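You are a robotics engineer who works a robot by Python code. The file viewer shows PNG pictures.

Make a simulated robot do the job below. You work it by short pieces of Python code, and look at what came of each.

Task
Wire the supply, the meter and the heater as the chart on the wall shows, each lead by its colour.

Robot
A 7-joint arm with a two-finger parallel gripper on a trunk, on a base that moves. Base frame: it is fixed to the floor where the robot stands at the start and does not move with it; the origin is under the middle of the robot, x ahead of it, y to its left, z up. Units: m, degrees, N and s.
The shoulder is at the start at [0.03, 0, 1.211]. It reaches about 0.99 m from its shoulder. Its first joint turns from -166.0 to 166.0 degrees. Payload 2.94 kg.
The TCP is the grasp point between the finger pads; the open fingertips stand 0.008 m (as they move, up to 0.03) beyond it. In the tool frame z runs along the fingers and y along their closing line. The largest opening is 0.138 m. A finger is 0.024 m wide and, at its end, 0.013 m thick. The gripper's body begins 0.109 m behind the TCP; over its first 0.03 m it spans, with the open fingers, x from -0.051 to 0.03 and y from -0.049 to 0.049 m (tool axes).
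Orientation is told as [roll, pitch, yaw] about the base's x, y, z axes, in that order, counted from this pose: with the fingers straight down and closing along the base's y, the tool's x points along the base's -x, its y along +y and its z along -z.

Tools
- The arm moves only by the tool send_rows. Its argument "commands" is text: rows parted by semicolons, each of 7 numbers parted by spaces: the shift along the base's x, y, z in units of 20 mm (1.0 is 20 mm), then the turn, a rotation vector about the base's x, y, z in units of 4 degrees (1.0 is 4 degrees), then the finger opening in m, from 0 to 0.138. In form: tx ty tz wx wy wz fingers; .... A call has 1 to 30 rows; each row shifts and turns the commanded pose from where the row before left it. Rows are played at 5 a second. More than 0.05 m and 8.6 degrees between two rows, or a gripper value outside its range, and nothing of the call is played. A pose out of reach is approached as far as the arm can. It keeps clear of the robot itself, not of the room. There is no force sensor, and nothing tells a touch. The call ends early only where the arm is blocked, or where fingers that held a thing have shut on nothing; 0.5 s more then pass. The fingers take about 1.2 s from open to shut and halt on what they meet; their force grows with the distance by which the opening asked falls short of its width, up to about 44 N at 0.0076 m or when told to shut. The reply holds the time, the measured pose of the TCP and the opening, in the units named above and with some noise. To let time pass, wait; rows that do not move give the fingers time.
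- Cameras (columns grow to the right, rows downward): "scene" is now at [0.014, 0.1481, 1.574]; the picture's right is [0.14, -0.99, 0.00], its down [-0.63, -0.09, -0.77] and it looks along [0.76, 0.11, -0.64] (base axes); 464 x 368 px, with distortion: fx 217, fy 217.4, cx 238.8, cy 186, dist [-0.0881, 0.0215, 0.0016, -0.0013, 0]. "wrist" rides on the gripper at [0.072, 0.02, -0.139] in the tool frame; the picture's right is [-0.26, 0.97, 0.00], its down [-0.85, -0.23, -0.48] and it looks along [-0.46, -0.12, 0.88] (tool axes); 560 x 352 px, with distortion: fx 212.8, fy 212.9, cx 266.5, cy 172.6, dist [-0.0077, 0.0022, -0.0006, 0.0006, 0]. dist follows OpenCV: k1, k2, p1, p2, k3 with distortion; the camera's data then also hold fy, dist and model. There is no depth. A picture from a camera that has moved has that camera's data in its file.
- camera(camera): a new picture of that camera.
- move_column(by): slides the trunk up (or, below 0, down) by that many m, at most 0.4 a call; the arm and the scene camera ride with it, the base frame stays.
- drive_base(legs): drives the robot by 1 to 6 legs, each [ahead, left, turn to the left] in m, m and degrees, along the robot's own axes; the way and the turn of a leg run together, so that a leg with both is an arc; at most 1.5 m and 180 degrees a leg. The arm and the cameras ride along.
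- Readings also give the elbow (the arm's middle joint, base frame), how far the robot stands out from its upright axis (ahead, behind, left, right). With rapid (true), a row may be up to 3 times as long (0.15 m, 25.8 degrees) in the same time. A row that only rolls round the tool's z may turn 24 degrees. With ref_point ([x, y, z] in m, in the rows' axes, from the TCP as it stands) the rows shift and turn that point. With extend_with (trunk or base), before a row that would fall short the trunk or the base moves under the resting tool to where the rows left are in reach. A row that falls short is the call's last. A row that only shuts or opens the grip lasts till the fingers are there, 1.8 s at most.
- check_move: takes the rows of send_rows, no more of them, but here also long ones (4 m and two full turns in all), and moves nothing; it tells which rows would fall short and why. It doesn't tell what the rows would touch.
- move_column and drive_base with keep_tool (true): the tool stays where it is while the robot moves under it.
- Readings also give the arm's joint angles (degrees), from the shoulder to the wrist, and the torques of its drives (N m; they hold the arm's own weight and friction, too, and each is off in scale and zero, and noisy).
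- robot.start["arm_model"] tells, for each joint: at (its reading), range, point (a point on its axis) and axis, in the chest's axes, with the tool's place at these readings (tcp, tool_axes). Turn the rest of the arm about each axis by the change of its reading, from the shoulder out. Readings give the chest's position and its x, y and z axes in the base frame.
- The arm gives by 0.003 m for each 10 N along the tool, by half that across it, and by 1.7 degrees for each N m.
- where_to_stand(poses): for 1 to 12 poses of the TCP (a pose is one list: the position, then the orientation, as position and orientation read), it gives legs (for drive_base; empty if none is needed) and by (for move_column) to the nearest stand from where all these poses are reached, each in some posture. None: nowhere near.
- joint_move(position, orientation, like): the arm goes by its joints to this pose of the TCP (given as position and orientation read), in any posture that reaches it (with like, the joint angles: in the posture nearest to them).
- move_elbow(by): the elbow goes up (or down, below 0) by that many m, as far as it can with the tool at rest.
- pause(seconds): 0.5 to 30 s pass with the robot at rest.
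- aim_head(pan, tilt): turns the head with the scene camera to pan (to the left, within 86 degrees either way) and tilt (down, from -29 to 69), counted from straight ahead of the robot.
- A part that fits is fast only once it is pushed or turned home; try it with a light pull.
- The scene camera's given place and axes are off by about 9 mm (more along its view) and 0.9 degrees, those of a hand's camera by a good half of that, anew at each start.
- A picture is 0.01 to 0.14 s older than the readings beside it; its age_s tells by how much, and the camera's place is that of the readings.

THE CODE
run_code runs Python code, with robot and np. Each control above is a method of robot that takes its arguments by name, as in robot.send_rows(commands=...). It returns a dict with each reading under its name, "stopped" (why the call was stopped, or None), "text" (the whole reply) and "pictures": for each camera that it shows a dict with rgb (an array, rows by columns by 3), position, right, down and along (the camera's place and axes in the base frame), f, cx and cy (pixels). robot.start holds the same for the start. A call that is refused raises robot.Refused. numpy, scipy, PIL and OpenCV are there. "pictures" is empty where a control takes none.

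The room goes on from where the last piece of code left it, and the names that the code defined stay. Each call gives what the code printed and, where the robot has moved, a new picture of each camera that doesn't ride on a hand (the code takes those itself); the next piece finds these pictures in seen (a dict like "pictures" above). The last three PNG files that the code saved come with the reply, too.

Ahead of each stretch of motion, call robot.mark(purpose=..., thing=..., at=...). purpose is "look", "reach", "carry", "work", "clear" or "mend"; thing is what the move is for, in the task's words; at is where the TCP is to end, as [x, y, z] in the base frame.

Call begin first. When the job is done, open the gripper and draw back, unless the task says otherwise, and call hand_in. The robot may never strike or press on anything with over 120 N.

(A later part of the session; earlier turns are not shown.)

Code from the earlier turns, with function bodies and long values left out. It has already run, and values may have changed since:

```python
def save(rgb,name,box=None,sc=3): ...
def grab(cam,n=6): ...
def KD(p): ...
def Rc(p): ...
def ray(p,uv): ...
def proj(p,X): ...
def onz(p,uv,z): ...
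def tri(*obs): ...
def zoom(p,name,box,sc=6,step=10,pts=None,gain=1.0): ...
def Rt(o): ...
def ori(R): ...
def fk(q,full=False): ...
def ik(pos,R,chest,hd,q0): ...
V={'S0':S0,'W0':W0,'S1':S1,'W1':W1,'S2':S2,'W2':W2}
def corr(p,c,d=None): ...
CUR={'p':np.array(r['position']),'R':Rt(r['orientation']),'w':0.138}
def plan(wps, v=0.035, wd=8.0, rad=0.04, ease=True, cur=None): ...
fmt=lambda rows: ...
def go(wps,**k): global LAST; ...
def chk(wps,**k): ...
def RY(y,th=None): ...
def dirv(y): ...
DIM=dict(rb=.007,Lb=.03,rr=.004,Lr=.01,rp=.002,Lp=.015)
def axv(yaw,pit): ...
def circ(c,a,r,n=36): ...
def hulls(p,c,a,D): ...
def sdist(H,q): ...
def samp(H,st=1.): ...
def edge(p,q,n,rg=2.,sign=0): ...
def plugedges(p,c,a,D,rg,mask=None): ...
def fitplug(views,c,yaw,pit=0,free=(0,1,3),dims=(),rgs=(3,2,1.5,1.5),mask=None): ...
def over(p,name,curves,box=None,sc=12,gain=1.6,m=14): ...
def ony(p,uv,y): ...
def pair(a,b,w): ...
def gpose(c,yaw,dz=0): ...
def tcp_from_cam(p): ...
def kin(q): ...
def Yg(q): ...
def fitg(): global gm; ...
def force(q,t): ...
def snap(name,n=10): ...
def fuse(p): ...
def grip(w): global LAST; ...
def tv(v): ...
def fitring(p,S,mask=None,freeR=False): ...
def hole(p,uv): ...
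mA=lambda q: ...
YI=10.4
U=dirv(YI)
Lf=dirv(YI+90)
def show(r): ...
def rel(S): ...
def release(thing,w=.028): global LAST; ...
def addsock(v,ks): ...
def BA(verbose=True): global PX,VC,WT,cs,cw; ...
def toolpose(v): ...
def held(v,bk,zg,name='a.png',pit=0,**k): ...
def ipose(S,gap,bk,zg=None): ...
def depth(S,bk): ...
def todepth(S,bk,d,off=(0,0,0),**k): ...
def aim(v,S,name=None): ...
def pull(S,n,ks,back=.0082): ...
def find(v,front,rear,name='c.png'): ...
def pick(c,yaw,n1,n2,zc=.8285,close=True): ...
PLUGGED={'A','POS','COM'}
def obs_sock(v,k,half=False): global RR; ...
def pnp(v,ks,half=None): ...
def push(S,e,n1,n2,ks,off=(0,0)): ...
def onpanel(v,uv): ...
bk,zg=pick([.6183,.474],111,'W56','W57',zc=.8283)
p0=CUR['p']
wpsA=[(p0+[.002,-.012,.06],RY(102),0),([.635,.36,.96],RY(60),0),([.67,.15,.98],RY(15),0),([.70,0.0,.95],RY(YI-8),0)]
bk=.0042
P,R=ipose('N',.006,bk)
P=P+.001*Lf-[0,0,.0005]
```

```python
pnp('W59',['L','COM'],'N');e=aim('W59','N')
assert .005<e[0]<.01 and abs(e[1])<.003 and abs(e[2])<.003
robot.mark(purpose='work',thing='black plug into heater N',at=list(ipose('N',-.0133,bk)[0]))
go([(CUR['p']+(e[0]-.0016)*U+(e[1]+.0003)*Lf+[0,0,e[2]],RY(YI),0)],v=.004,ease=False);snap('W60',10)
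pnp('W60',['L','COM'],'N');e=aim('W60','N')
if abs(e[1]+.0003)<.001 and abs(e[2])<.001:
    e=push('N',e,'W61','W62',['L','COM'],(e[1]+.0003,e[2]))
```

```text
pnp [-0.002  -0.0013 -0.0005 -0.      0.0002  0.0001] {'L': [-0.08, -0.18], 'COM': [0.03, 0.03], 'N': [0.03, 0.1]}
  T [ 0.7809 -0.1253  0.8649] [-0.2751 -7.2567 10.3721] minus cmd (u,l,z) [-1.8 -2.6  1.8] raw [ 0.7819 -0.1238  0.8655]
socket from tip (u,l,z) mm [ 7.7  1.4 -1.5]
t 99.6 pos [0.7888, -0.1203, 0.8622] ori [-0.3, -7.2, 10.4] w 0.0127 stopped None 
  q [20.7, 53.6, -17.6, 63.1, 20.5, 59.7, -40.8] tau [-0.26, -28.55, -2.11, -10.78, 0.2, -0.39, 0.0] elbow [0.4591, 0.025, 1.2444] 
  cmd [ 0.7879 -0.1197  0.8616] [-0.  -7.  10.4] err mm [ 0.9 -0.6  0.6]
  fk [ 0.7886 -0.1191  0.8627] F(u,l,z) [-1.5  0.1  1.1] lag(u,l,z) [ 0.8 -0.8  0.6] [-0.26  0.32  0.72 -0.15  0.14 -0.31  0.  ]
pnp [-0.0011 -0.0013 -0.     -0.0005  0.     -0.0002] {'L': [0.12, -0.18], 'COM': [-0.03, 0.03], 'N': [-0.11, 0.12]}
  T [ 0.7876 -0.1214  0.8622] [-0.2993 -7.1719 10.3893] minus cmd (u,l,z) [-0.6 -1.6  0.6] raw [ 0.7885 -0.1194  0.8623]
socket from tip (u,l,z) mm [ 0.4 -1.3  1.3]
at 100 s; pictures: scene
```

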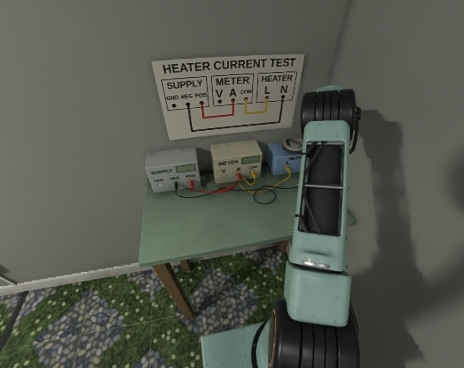

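```python
go([(CUR['p']+(e[1]+.0003)*Lf+[0,0,e[2]],RY(YI),0)],ease=False);snap('W61',10)
pnp('W61',['L','COM'],'N');e=aim('W61','N')
if abs(e[1]+.0003)<.0008 and abs(e[2])<.0008:
    e=push('N',e,'W62','W63',['L','COM'],(e[1]+.0003,e[2]))
```

```text
t 100.1 pos [0.787, -0.1202, 0.8631] ori [-0.3, -7.3, 10.4] w 0.0127 stopped None 
  q [20.8, 53.4, -17.6, 63.4, 20.5, 59.6, -41.0] tau [-0.13, -28.2, -2.02, -11.49, 0.17, -0.14, 0.02] elbow [0.4572, 0.0221, 1.2503] 
  cmd [ 0.7881 -0.1207  0.8629] [-0.  -7.  10.4] err mm [-1.1  0.5  0.2]
  fk [ 0.7871 -0.1203  0.8633] F(u,l,z) [-0.9 -0.3  0.5] lag(u,l,z) [-1.   0.6  0.2] [-0.13  0.62  0.81 -0.86  0.11 -0.06  0.02]
pnp [-0.0004 -0.0014 -0.     -0.0002  0.     -0.0004] {'L': [0.06, -0.18], 'COM': [-0.01, 0.06], 'N': [-0.07, 0.09]}
  T [ 0.7867 -0.1223  0.8633] [-0.3004 -7.281  10.4017] minus cmd (u,l,z) [-1.7 -1.4  0.4] raw [ 0.7872 -0.1221  0.8639]
socket from tip (u,l,z) mm [ 1.5 -0.6  0.1]
t 100.8 pos [0.7938, -0.1199, 0.8638] ori [0.0, -6.8, 10.6] w 0.0127 stopped None 
  q [21.0, 54.9, -17.6, 60.2, 20.3, 61.7, -40.4] tau [-0.11, -29.07, -1.77, -13.62, 0.36, -1.88, 0.03] elbow [0.4616, 0.0213, 1.2387] 
  cmd [ 0.795  -0.1197  0.863 ] [-0.  -7.  10.4] err mm [-1.2 -0.2  0.8]
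  fk [ 0.7933 -0.1202  0.8647] F(u,l,z) [-6.7  3.   1.8] lag(u,l,z) [-1.2 -0.   0.8] [-0.11  0.16  1.03 -2.9   0.31 -1.8   0.03]
pnp [-0.0008 -0.0014 -0.0007  0.      0.0002 -0.0003] {'L': [-0.03, -0.05], 'COM': [0.01, 0.03]}
  T [ 0.7926 -0.1216  0.8631] [-0.0077 -6.7343 10.5991] minus cmd (u,l,z) [-2.7 -1.5  0.1] raw [ 0.7927 -0.1211  0.8641]
socket from tip (u,l,z) mm [-4.3 -0.4  0.6]
t 101.6 pos [0.8035, -0.1193, 0.8632] ori [0.0, -6.4, 10.6] w 0.0127 stopped None 
  q [21.2, 57.1, -17.5, 55.9, 20.1, 64.2, -39.2] tau [-1.95, -31.94, -1.03, -17.6, 1.02, -5.15, 0.13] elbow [0.4706, 0.0195, 1.2271] 
  cmd [ 0.8083 -0.1172  0.863 ] [-0.  -7.  10.4] err mm [-4.8 -2.1  0.2]
  fk [ 0.8018 -0.1184  0.8632] F(u,l,z) [-18.2   7.6   2.4] lag(u,l,z) [-5.1 -1.2  0.2] [-1.95 -2.15  1.69 -6.79  0.97 -5.08  0.13]
pnp [-0.002  -0.0006  0.0004  0.0005  0.0002 -0.0005] {'L': [-0.05, -0.11], 'COM': [0.04, 0.08]}
  T [ 0.8008 -0.1202  0.8637] [ 0.0849 -6.2675 10.5875] minus cmd (u,l,z) [-7.9 -1.6  0.7] raw [ 0.8012 -0.1204  0.8634]
socket from tip (u,l,z) mm [-12.3  -0.3   0.3]
at 102 s; pictures: scene, c.png
```

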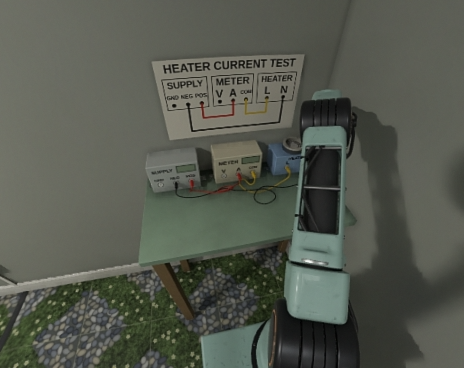

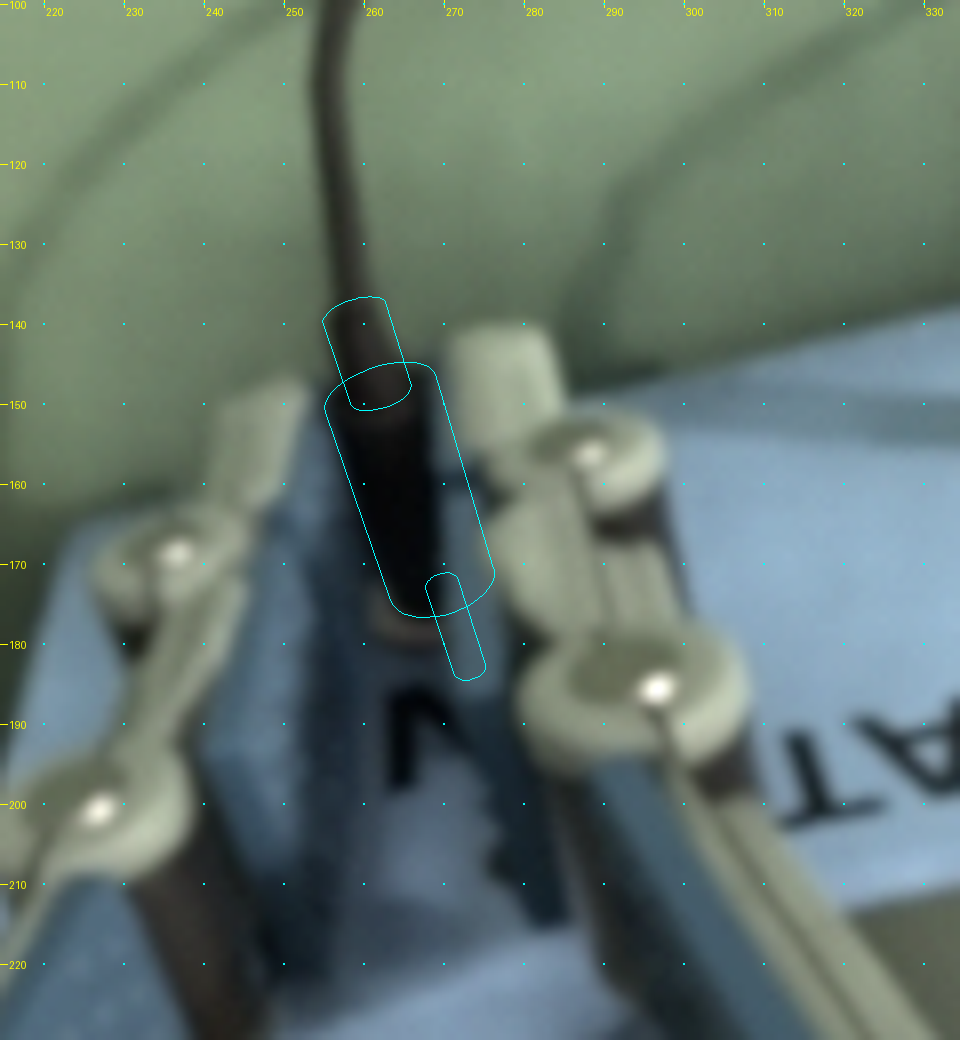

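```python
e2=pull('N','W64',['L','COM'],.009);print(obs_sock('W63','L'),obs_sock('W64','L'),obs_sock('W63','COM'),obs_sock('W64','COM'))
```

```text
t 102.1 pos [0.8035, -0.1191, 0.8627] ori [-0.2, -7.3, 10.5] w 0.0127 stopped None 
  q [21.0, 55.7, -17.4, 58.7, 20.4, 61.8, -39.8] tau [1.3, -29.65, -3.69, -9.29, -0.3, 0.82, 0.0] elbow [0.468, 0.0203, 1.234] 
  cmd [ 0.7994 -0.1188  0.863 ] [-0.  -7.  10.4] err mm [ 4.1 -0.3 -0.3]
  fk [ 0.8025 -0.1192  0.8641] F(u,l,z) [ 4.1 -0.6 -1.2] lag(u,l,z) [ 4.  -1.  -0.3] [ 1.3  -0.2  -0.94  1.47 -0.36  0.9   0.  ]
pnp [-0.0017 -0.0008 -0.0002  0.0003  0.0003 -0.0004] {'L': [-0.04, -0.1], 'COM': [0.03, 0.07]}
  T [ 0.8011 -0.12    0.863 ] [-0.1762 -7.234  10.5468] minus cmd (u,l,z) [ 1.5 -1.4 -0. ] raw [ 0.8012 -0.1193  0.8646]
socket from tip (u,l,z) mm [-13.1  -0.4   0.4]
[355.8385 153.0844] [356.03   152.5936] [543.8728 108.5565] [546.2968 107.841 ]
at 102 s; pictures: scene
```

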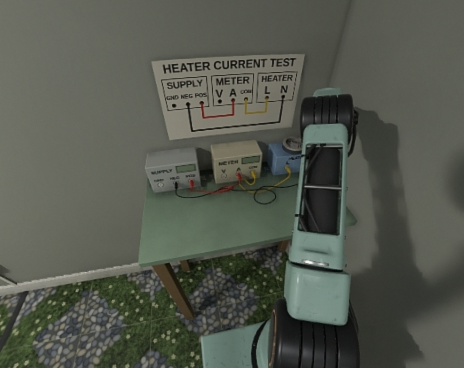

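```python
snap('W64',12);pnp('W64',['L','COM']);aim('W64','N')
for v in('W59','W62','W63','W64','W52','W53'):
    g=V[v]['rgb'].astype(float).mean(2);print(v,g[173:186,266:268].mean(1).round(1))
zoom(V['W63'],'a.png',(245,130,290,200),13,gain=4);zoom(V['W64'],'b.png',(245,130,290,200),13,gain=4)
```

```text
pnp [-0.0017 -0.0008 -0.0002  0.0003  0.0002 -0.0004] {'L': [-0.04, -0.09], 'COM': [0.03, 0.07]}
  T [ 0.8011 -0.12    0.863 ] [-0.177  -7.234  10.5479] minus cmd (u,l,z) [ 1.5 -1.4 -0. ] raw [ 0.8012 -0.1193  0.8646]
socket from tip (u,l,z) mm [-13.1  -0.4   0.4]
W59 [ 8.   8.  10.  20.3 39.5 55.5 62.  62.5 61.8 61.5 61.  59.8 58. ]
W62 [ 6.8  7.2  7.  13.8 27.8 42.  49.  51.5 54.7 59.  61.2 60.7 60. ]
W63 [ 4.   4.   3.8  6.8 15.7 23.3 23.5 18.3 15.2 18.3 20.7 19.5 13.3]
W64 [ 3.8  4.2  4.5  7.  15.7 22.7 23.3 18.5 18.2 20.2 20.8 19.  12.5]
W52 [ 5.3  5.7  5.7  5.5  5.3  8.8 16.3 24.  24.2 18.  17.2 22.3 25.3]
W53 [ 5.3  4.7  5.5  4.7  5.2  7.5 15.5 23.7 24.7 17.3 15.3 21.  24.5]
at 102 s; pictures: a.png, b.png
```

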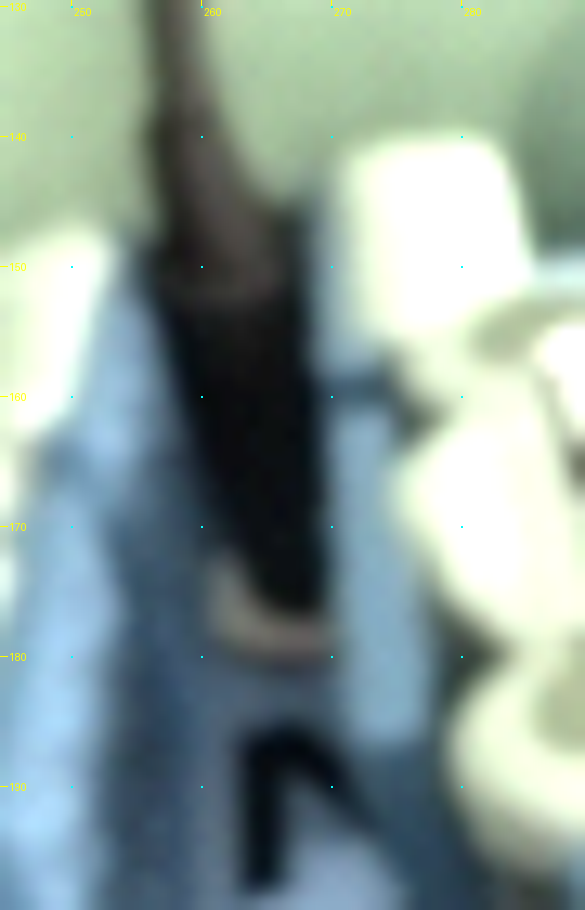

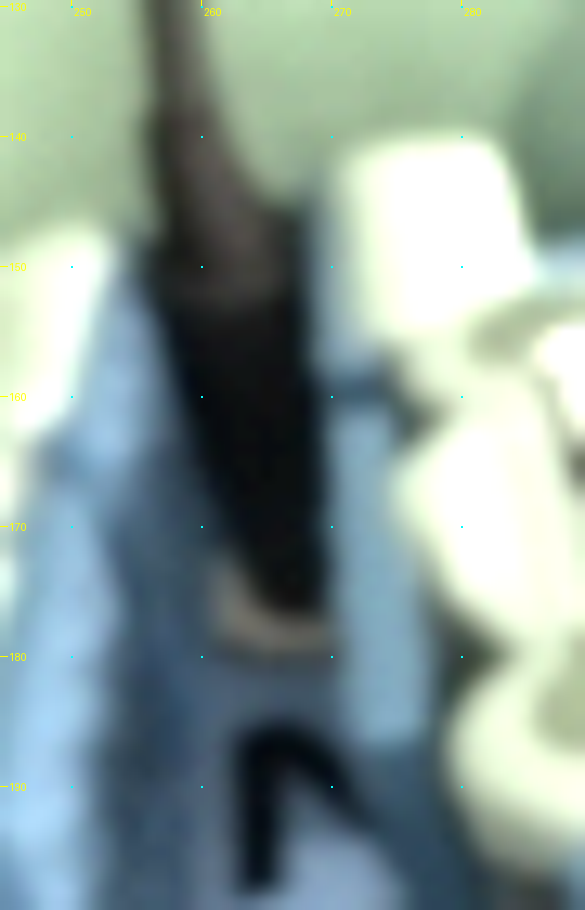

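```python
PLUGGED.add('N')
release('black plug in heater N',.025)
robot.mark(purpose='clear',thing='wired leads',at=[.60,.10,1.02])
p0=CUR['p']
go([(p0-.005*U+[0,0,.04],RY(YI),.025),(p0-.06*U+.07*Lf+[0,0,.09],RY(YI),.06)],v=.03,rad=.02);snap('W65',10)
go([([.60,.10,1.02],RY(YI),.138)],v=.035);snap('W66',10);snap('S66',12)
save(V['W65']['rgb'],'a.png',None,2);save(V['W66']['rgb'],'b.png',None,2);zoom(V['S66'],'c.png',(135,50,335,270),5,gain=1.4)
```

```text
w 0.0252
t 104.4 pos [0.7253, -0.0643, 0.9556] ori [-0.3, -7.1, 10.5] w 0.0603 stopped None 
  q [13.8, 34.7, -19.2, 81.3, 16.2, 60.2, -37.3] tau [-0.13, -23.19, -1.73, -11.67, 0.21, -0.17, 0.05] elbow [0.3851, 0.0647, 1.3361] 
  cmd [ 0.7278 -0.0608  0.953 ] [-0.  -7.  10.4] err mm [-2.5 -3.5  2.6]
  fk [ 0.7249 -0.0629  0.9558] F(u,l,z) [-1.1 -0.3  0.8] lag(u,l,z) [-3.  -3.   2.6] [-0.13  0.9   0.73 -0.84  0.16 -0.09  0.05]
t 106.4 pos [0.6006, 0.0974, 1.0211] ori [-0.1, -6.9, 10.6] w 0.1374 stopped None 
  q [-6.2, 7.9, -17.5, 108.3, 4.4, 57.4, -14.0] tau [0.19, -14.07, -0.08, -11.94, 0.14, -0.19, -0.02] elbow [0.2389, 0.1057, 1.4107] 
  cmd [0.6  0.1  1.02] [-0.  -7.  10.4] err mm [ 0.6 -2.6  1.1]
  fk [0.6001 0.099  1.0208] F(u,l,z) [-1.  -0.3  0.6] lag(u,l,z) [ 0.1 -2.7  1.1] [ 0.19  1.16  0.47 -1.01  0.12 -0.09 -0.02]
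at 106 s; pictures: scene, a.png, b.png, c.png
```

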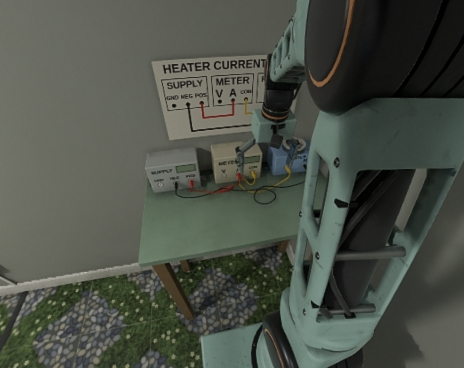

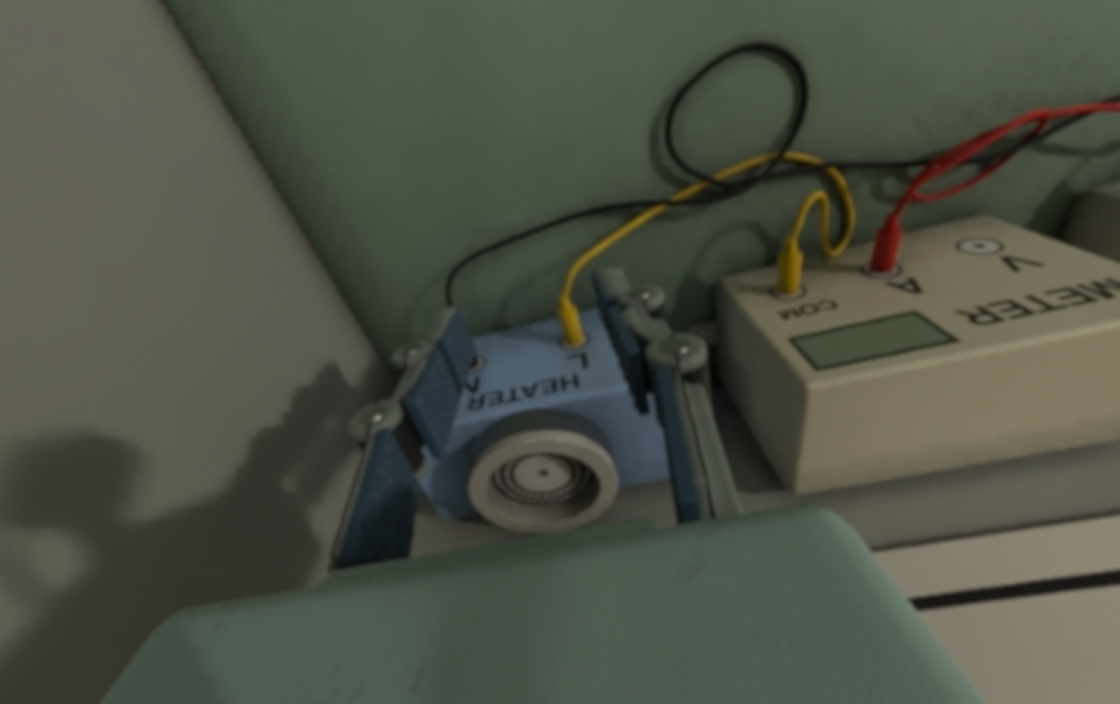

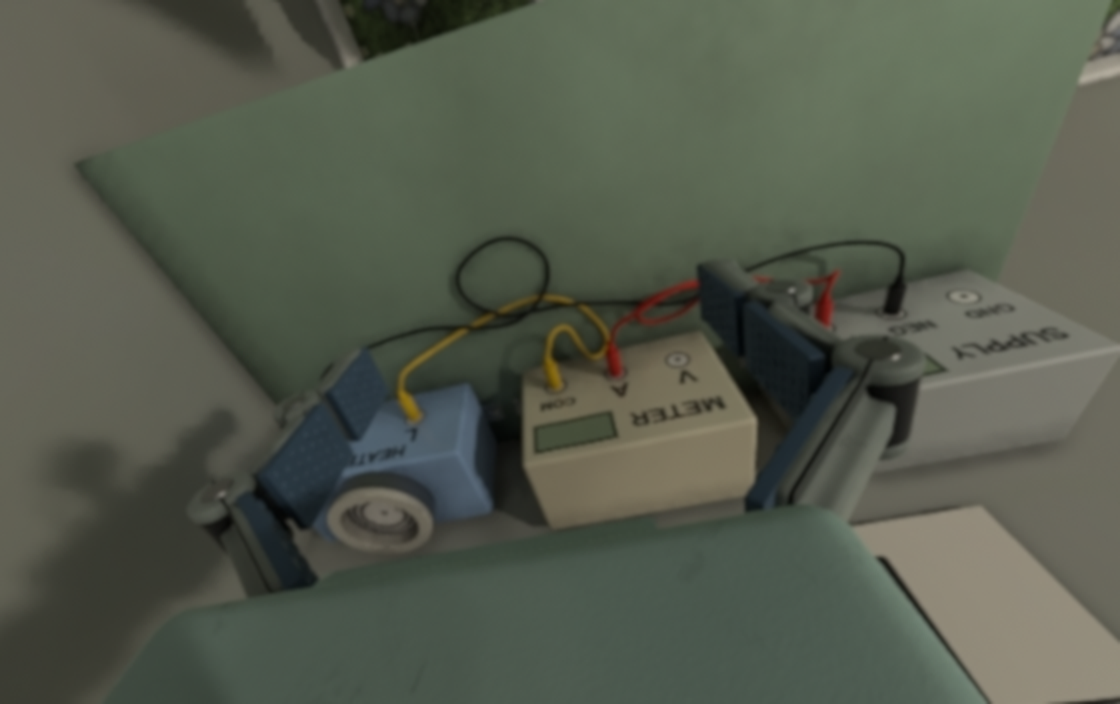

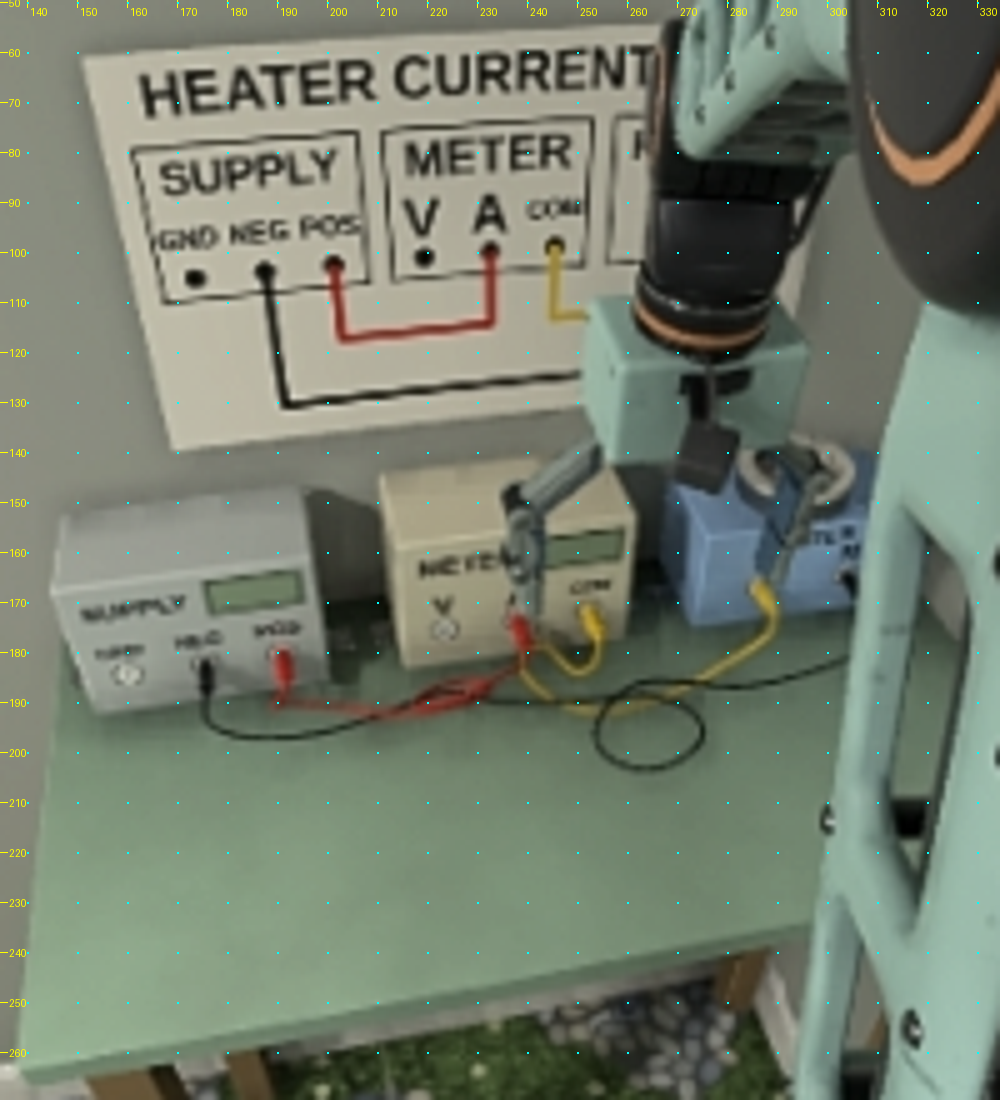

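```python
pnp('W65',['V','A','COM','L']);pnp('W66',['V','GND','L','COM'])
for v,ks in[('W65',['A','COM','L']),('W66',['NEG','POS','A','COM','L'])]:
    for k in ks:
        f=fitplug([VC[v]],PX[k]-.0138*U,YI,rgs=(2,1.5,1.2));print(v,k,'gap mm %.1f'%(((PX[k]-f[0])@U-.0133)*1e3),round(f[1],1))
H=lambda v,k:hulls(VC[v],PX[k]-.0138*U,U,DIM)[:2]
over(VC['W65'],'a.png',H('W65','N')+H('W65','L'),gain=2.5,m=15)
over(VC['W66'],'b.png',H('W66','NEG')+H('W66','POS'),gain=2,m=15)
zoom(V['W65'],'c.png',(212,140,257,200),16,gain=3)
```

```text
pnp [-0.0012 -0.0002  0.0006  0.0001  0.0001  0.0004] {'V': [-0.0, -0.08], 'A': [0.06, 0.07], 'COM': [-0.03, 0.41], 'L': [-0.02, -0.1]}
  T [ 0.724  -0.0647  0.9567] [-0.2812 -7.0461 10.5578] minus cmd (u,l,z) [  92.2 -184.4  -63.3] raw [ 0.725  -0.0651  0.9573]
pnp [-0.0002  0.0002  0.0006 -0.0017 -0.0003  0.0019] {'V': [0.01, -0.14], 'GND': [-0.01, -0.01], 'L': [-0.0, 0.23], 'COM': [0.01, 0.25]}
  T [0.5999 0.0974 1.0218] [-0.156  -6.9039 10.745 ] minus cmd (u,l,z) [-0.5 -2.5  1.8] raw [0.5987 0.0971 1.0213]
W65 A gap mm 0.7 7.0
W65 COM gap mm 1.1 11.0
W65 L gap mm -0.4 10.7
W66 NEG gap mm 2.5 13.3
W66 POS gap mm -3.6 15.1
W66 A gap mm 4.0 9.4
W66 COM gap mm -2.0 12.0
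W66 L gap mm -1.9 10.1
at 106 s; pictures: a.png, b.png, c.png
```

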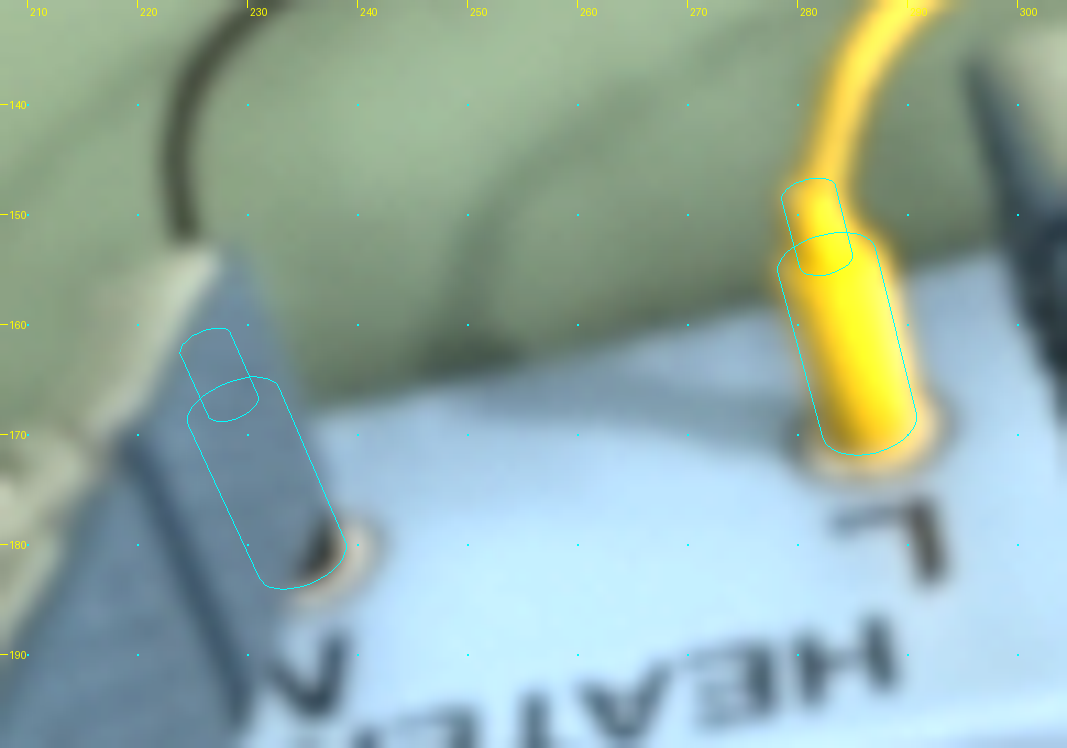

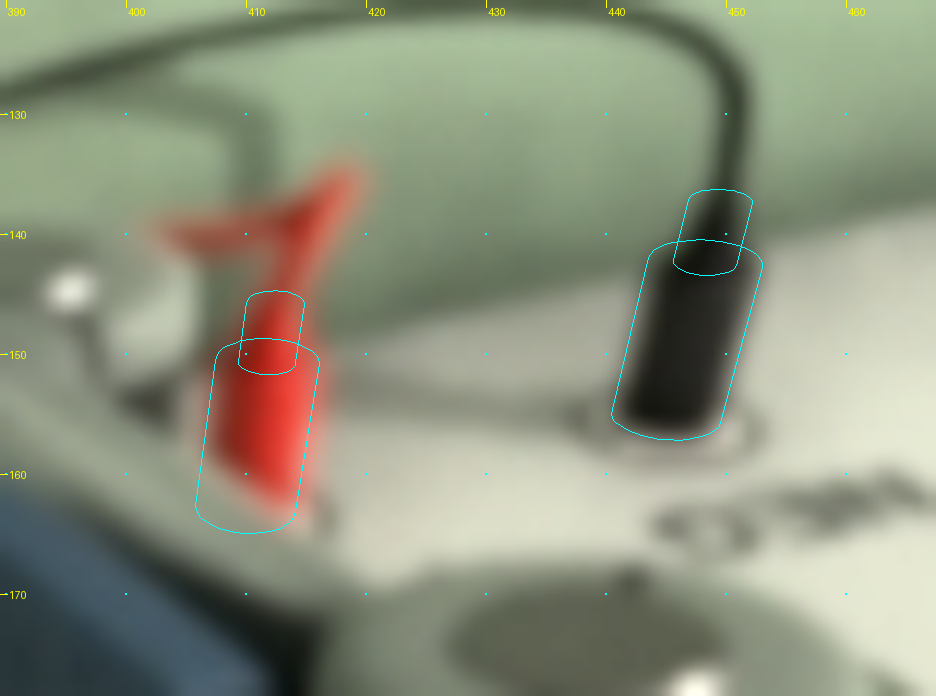

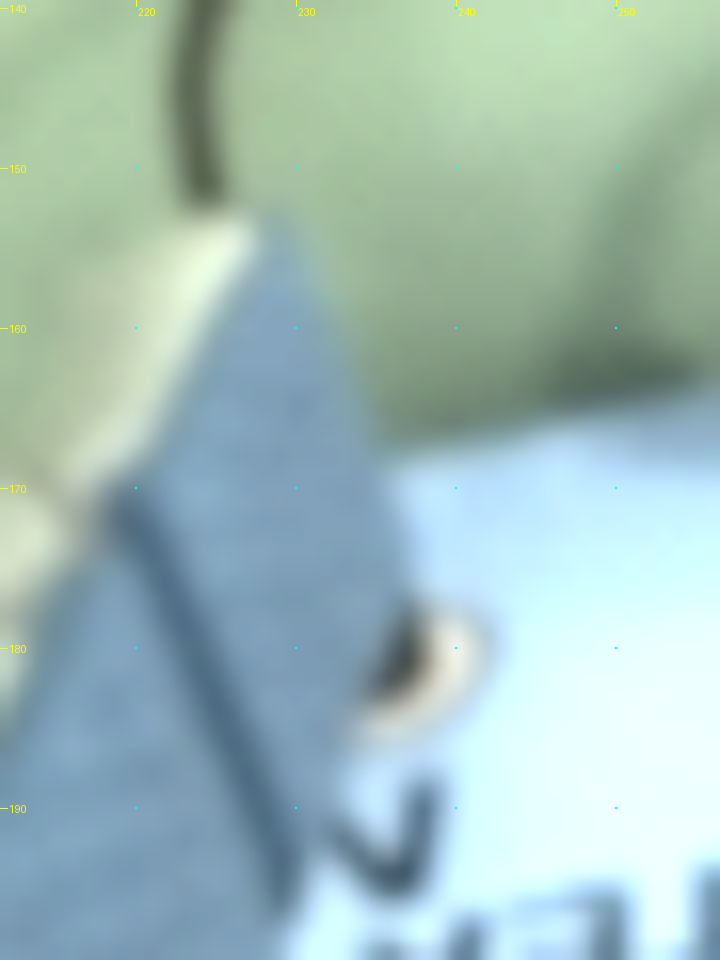

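Request:
hand_in()

```text
Handed in.
```

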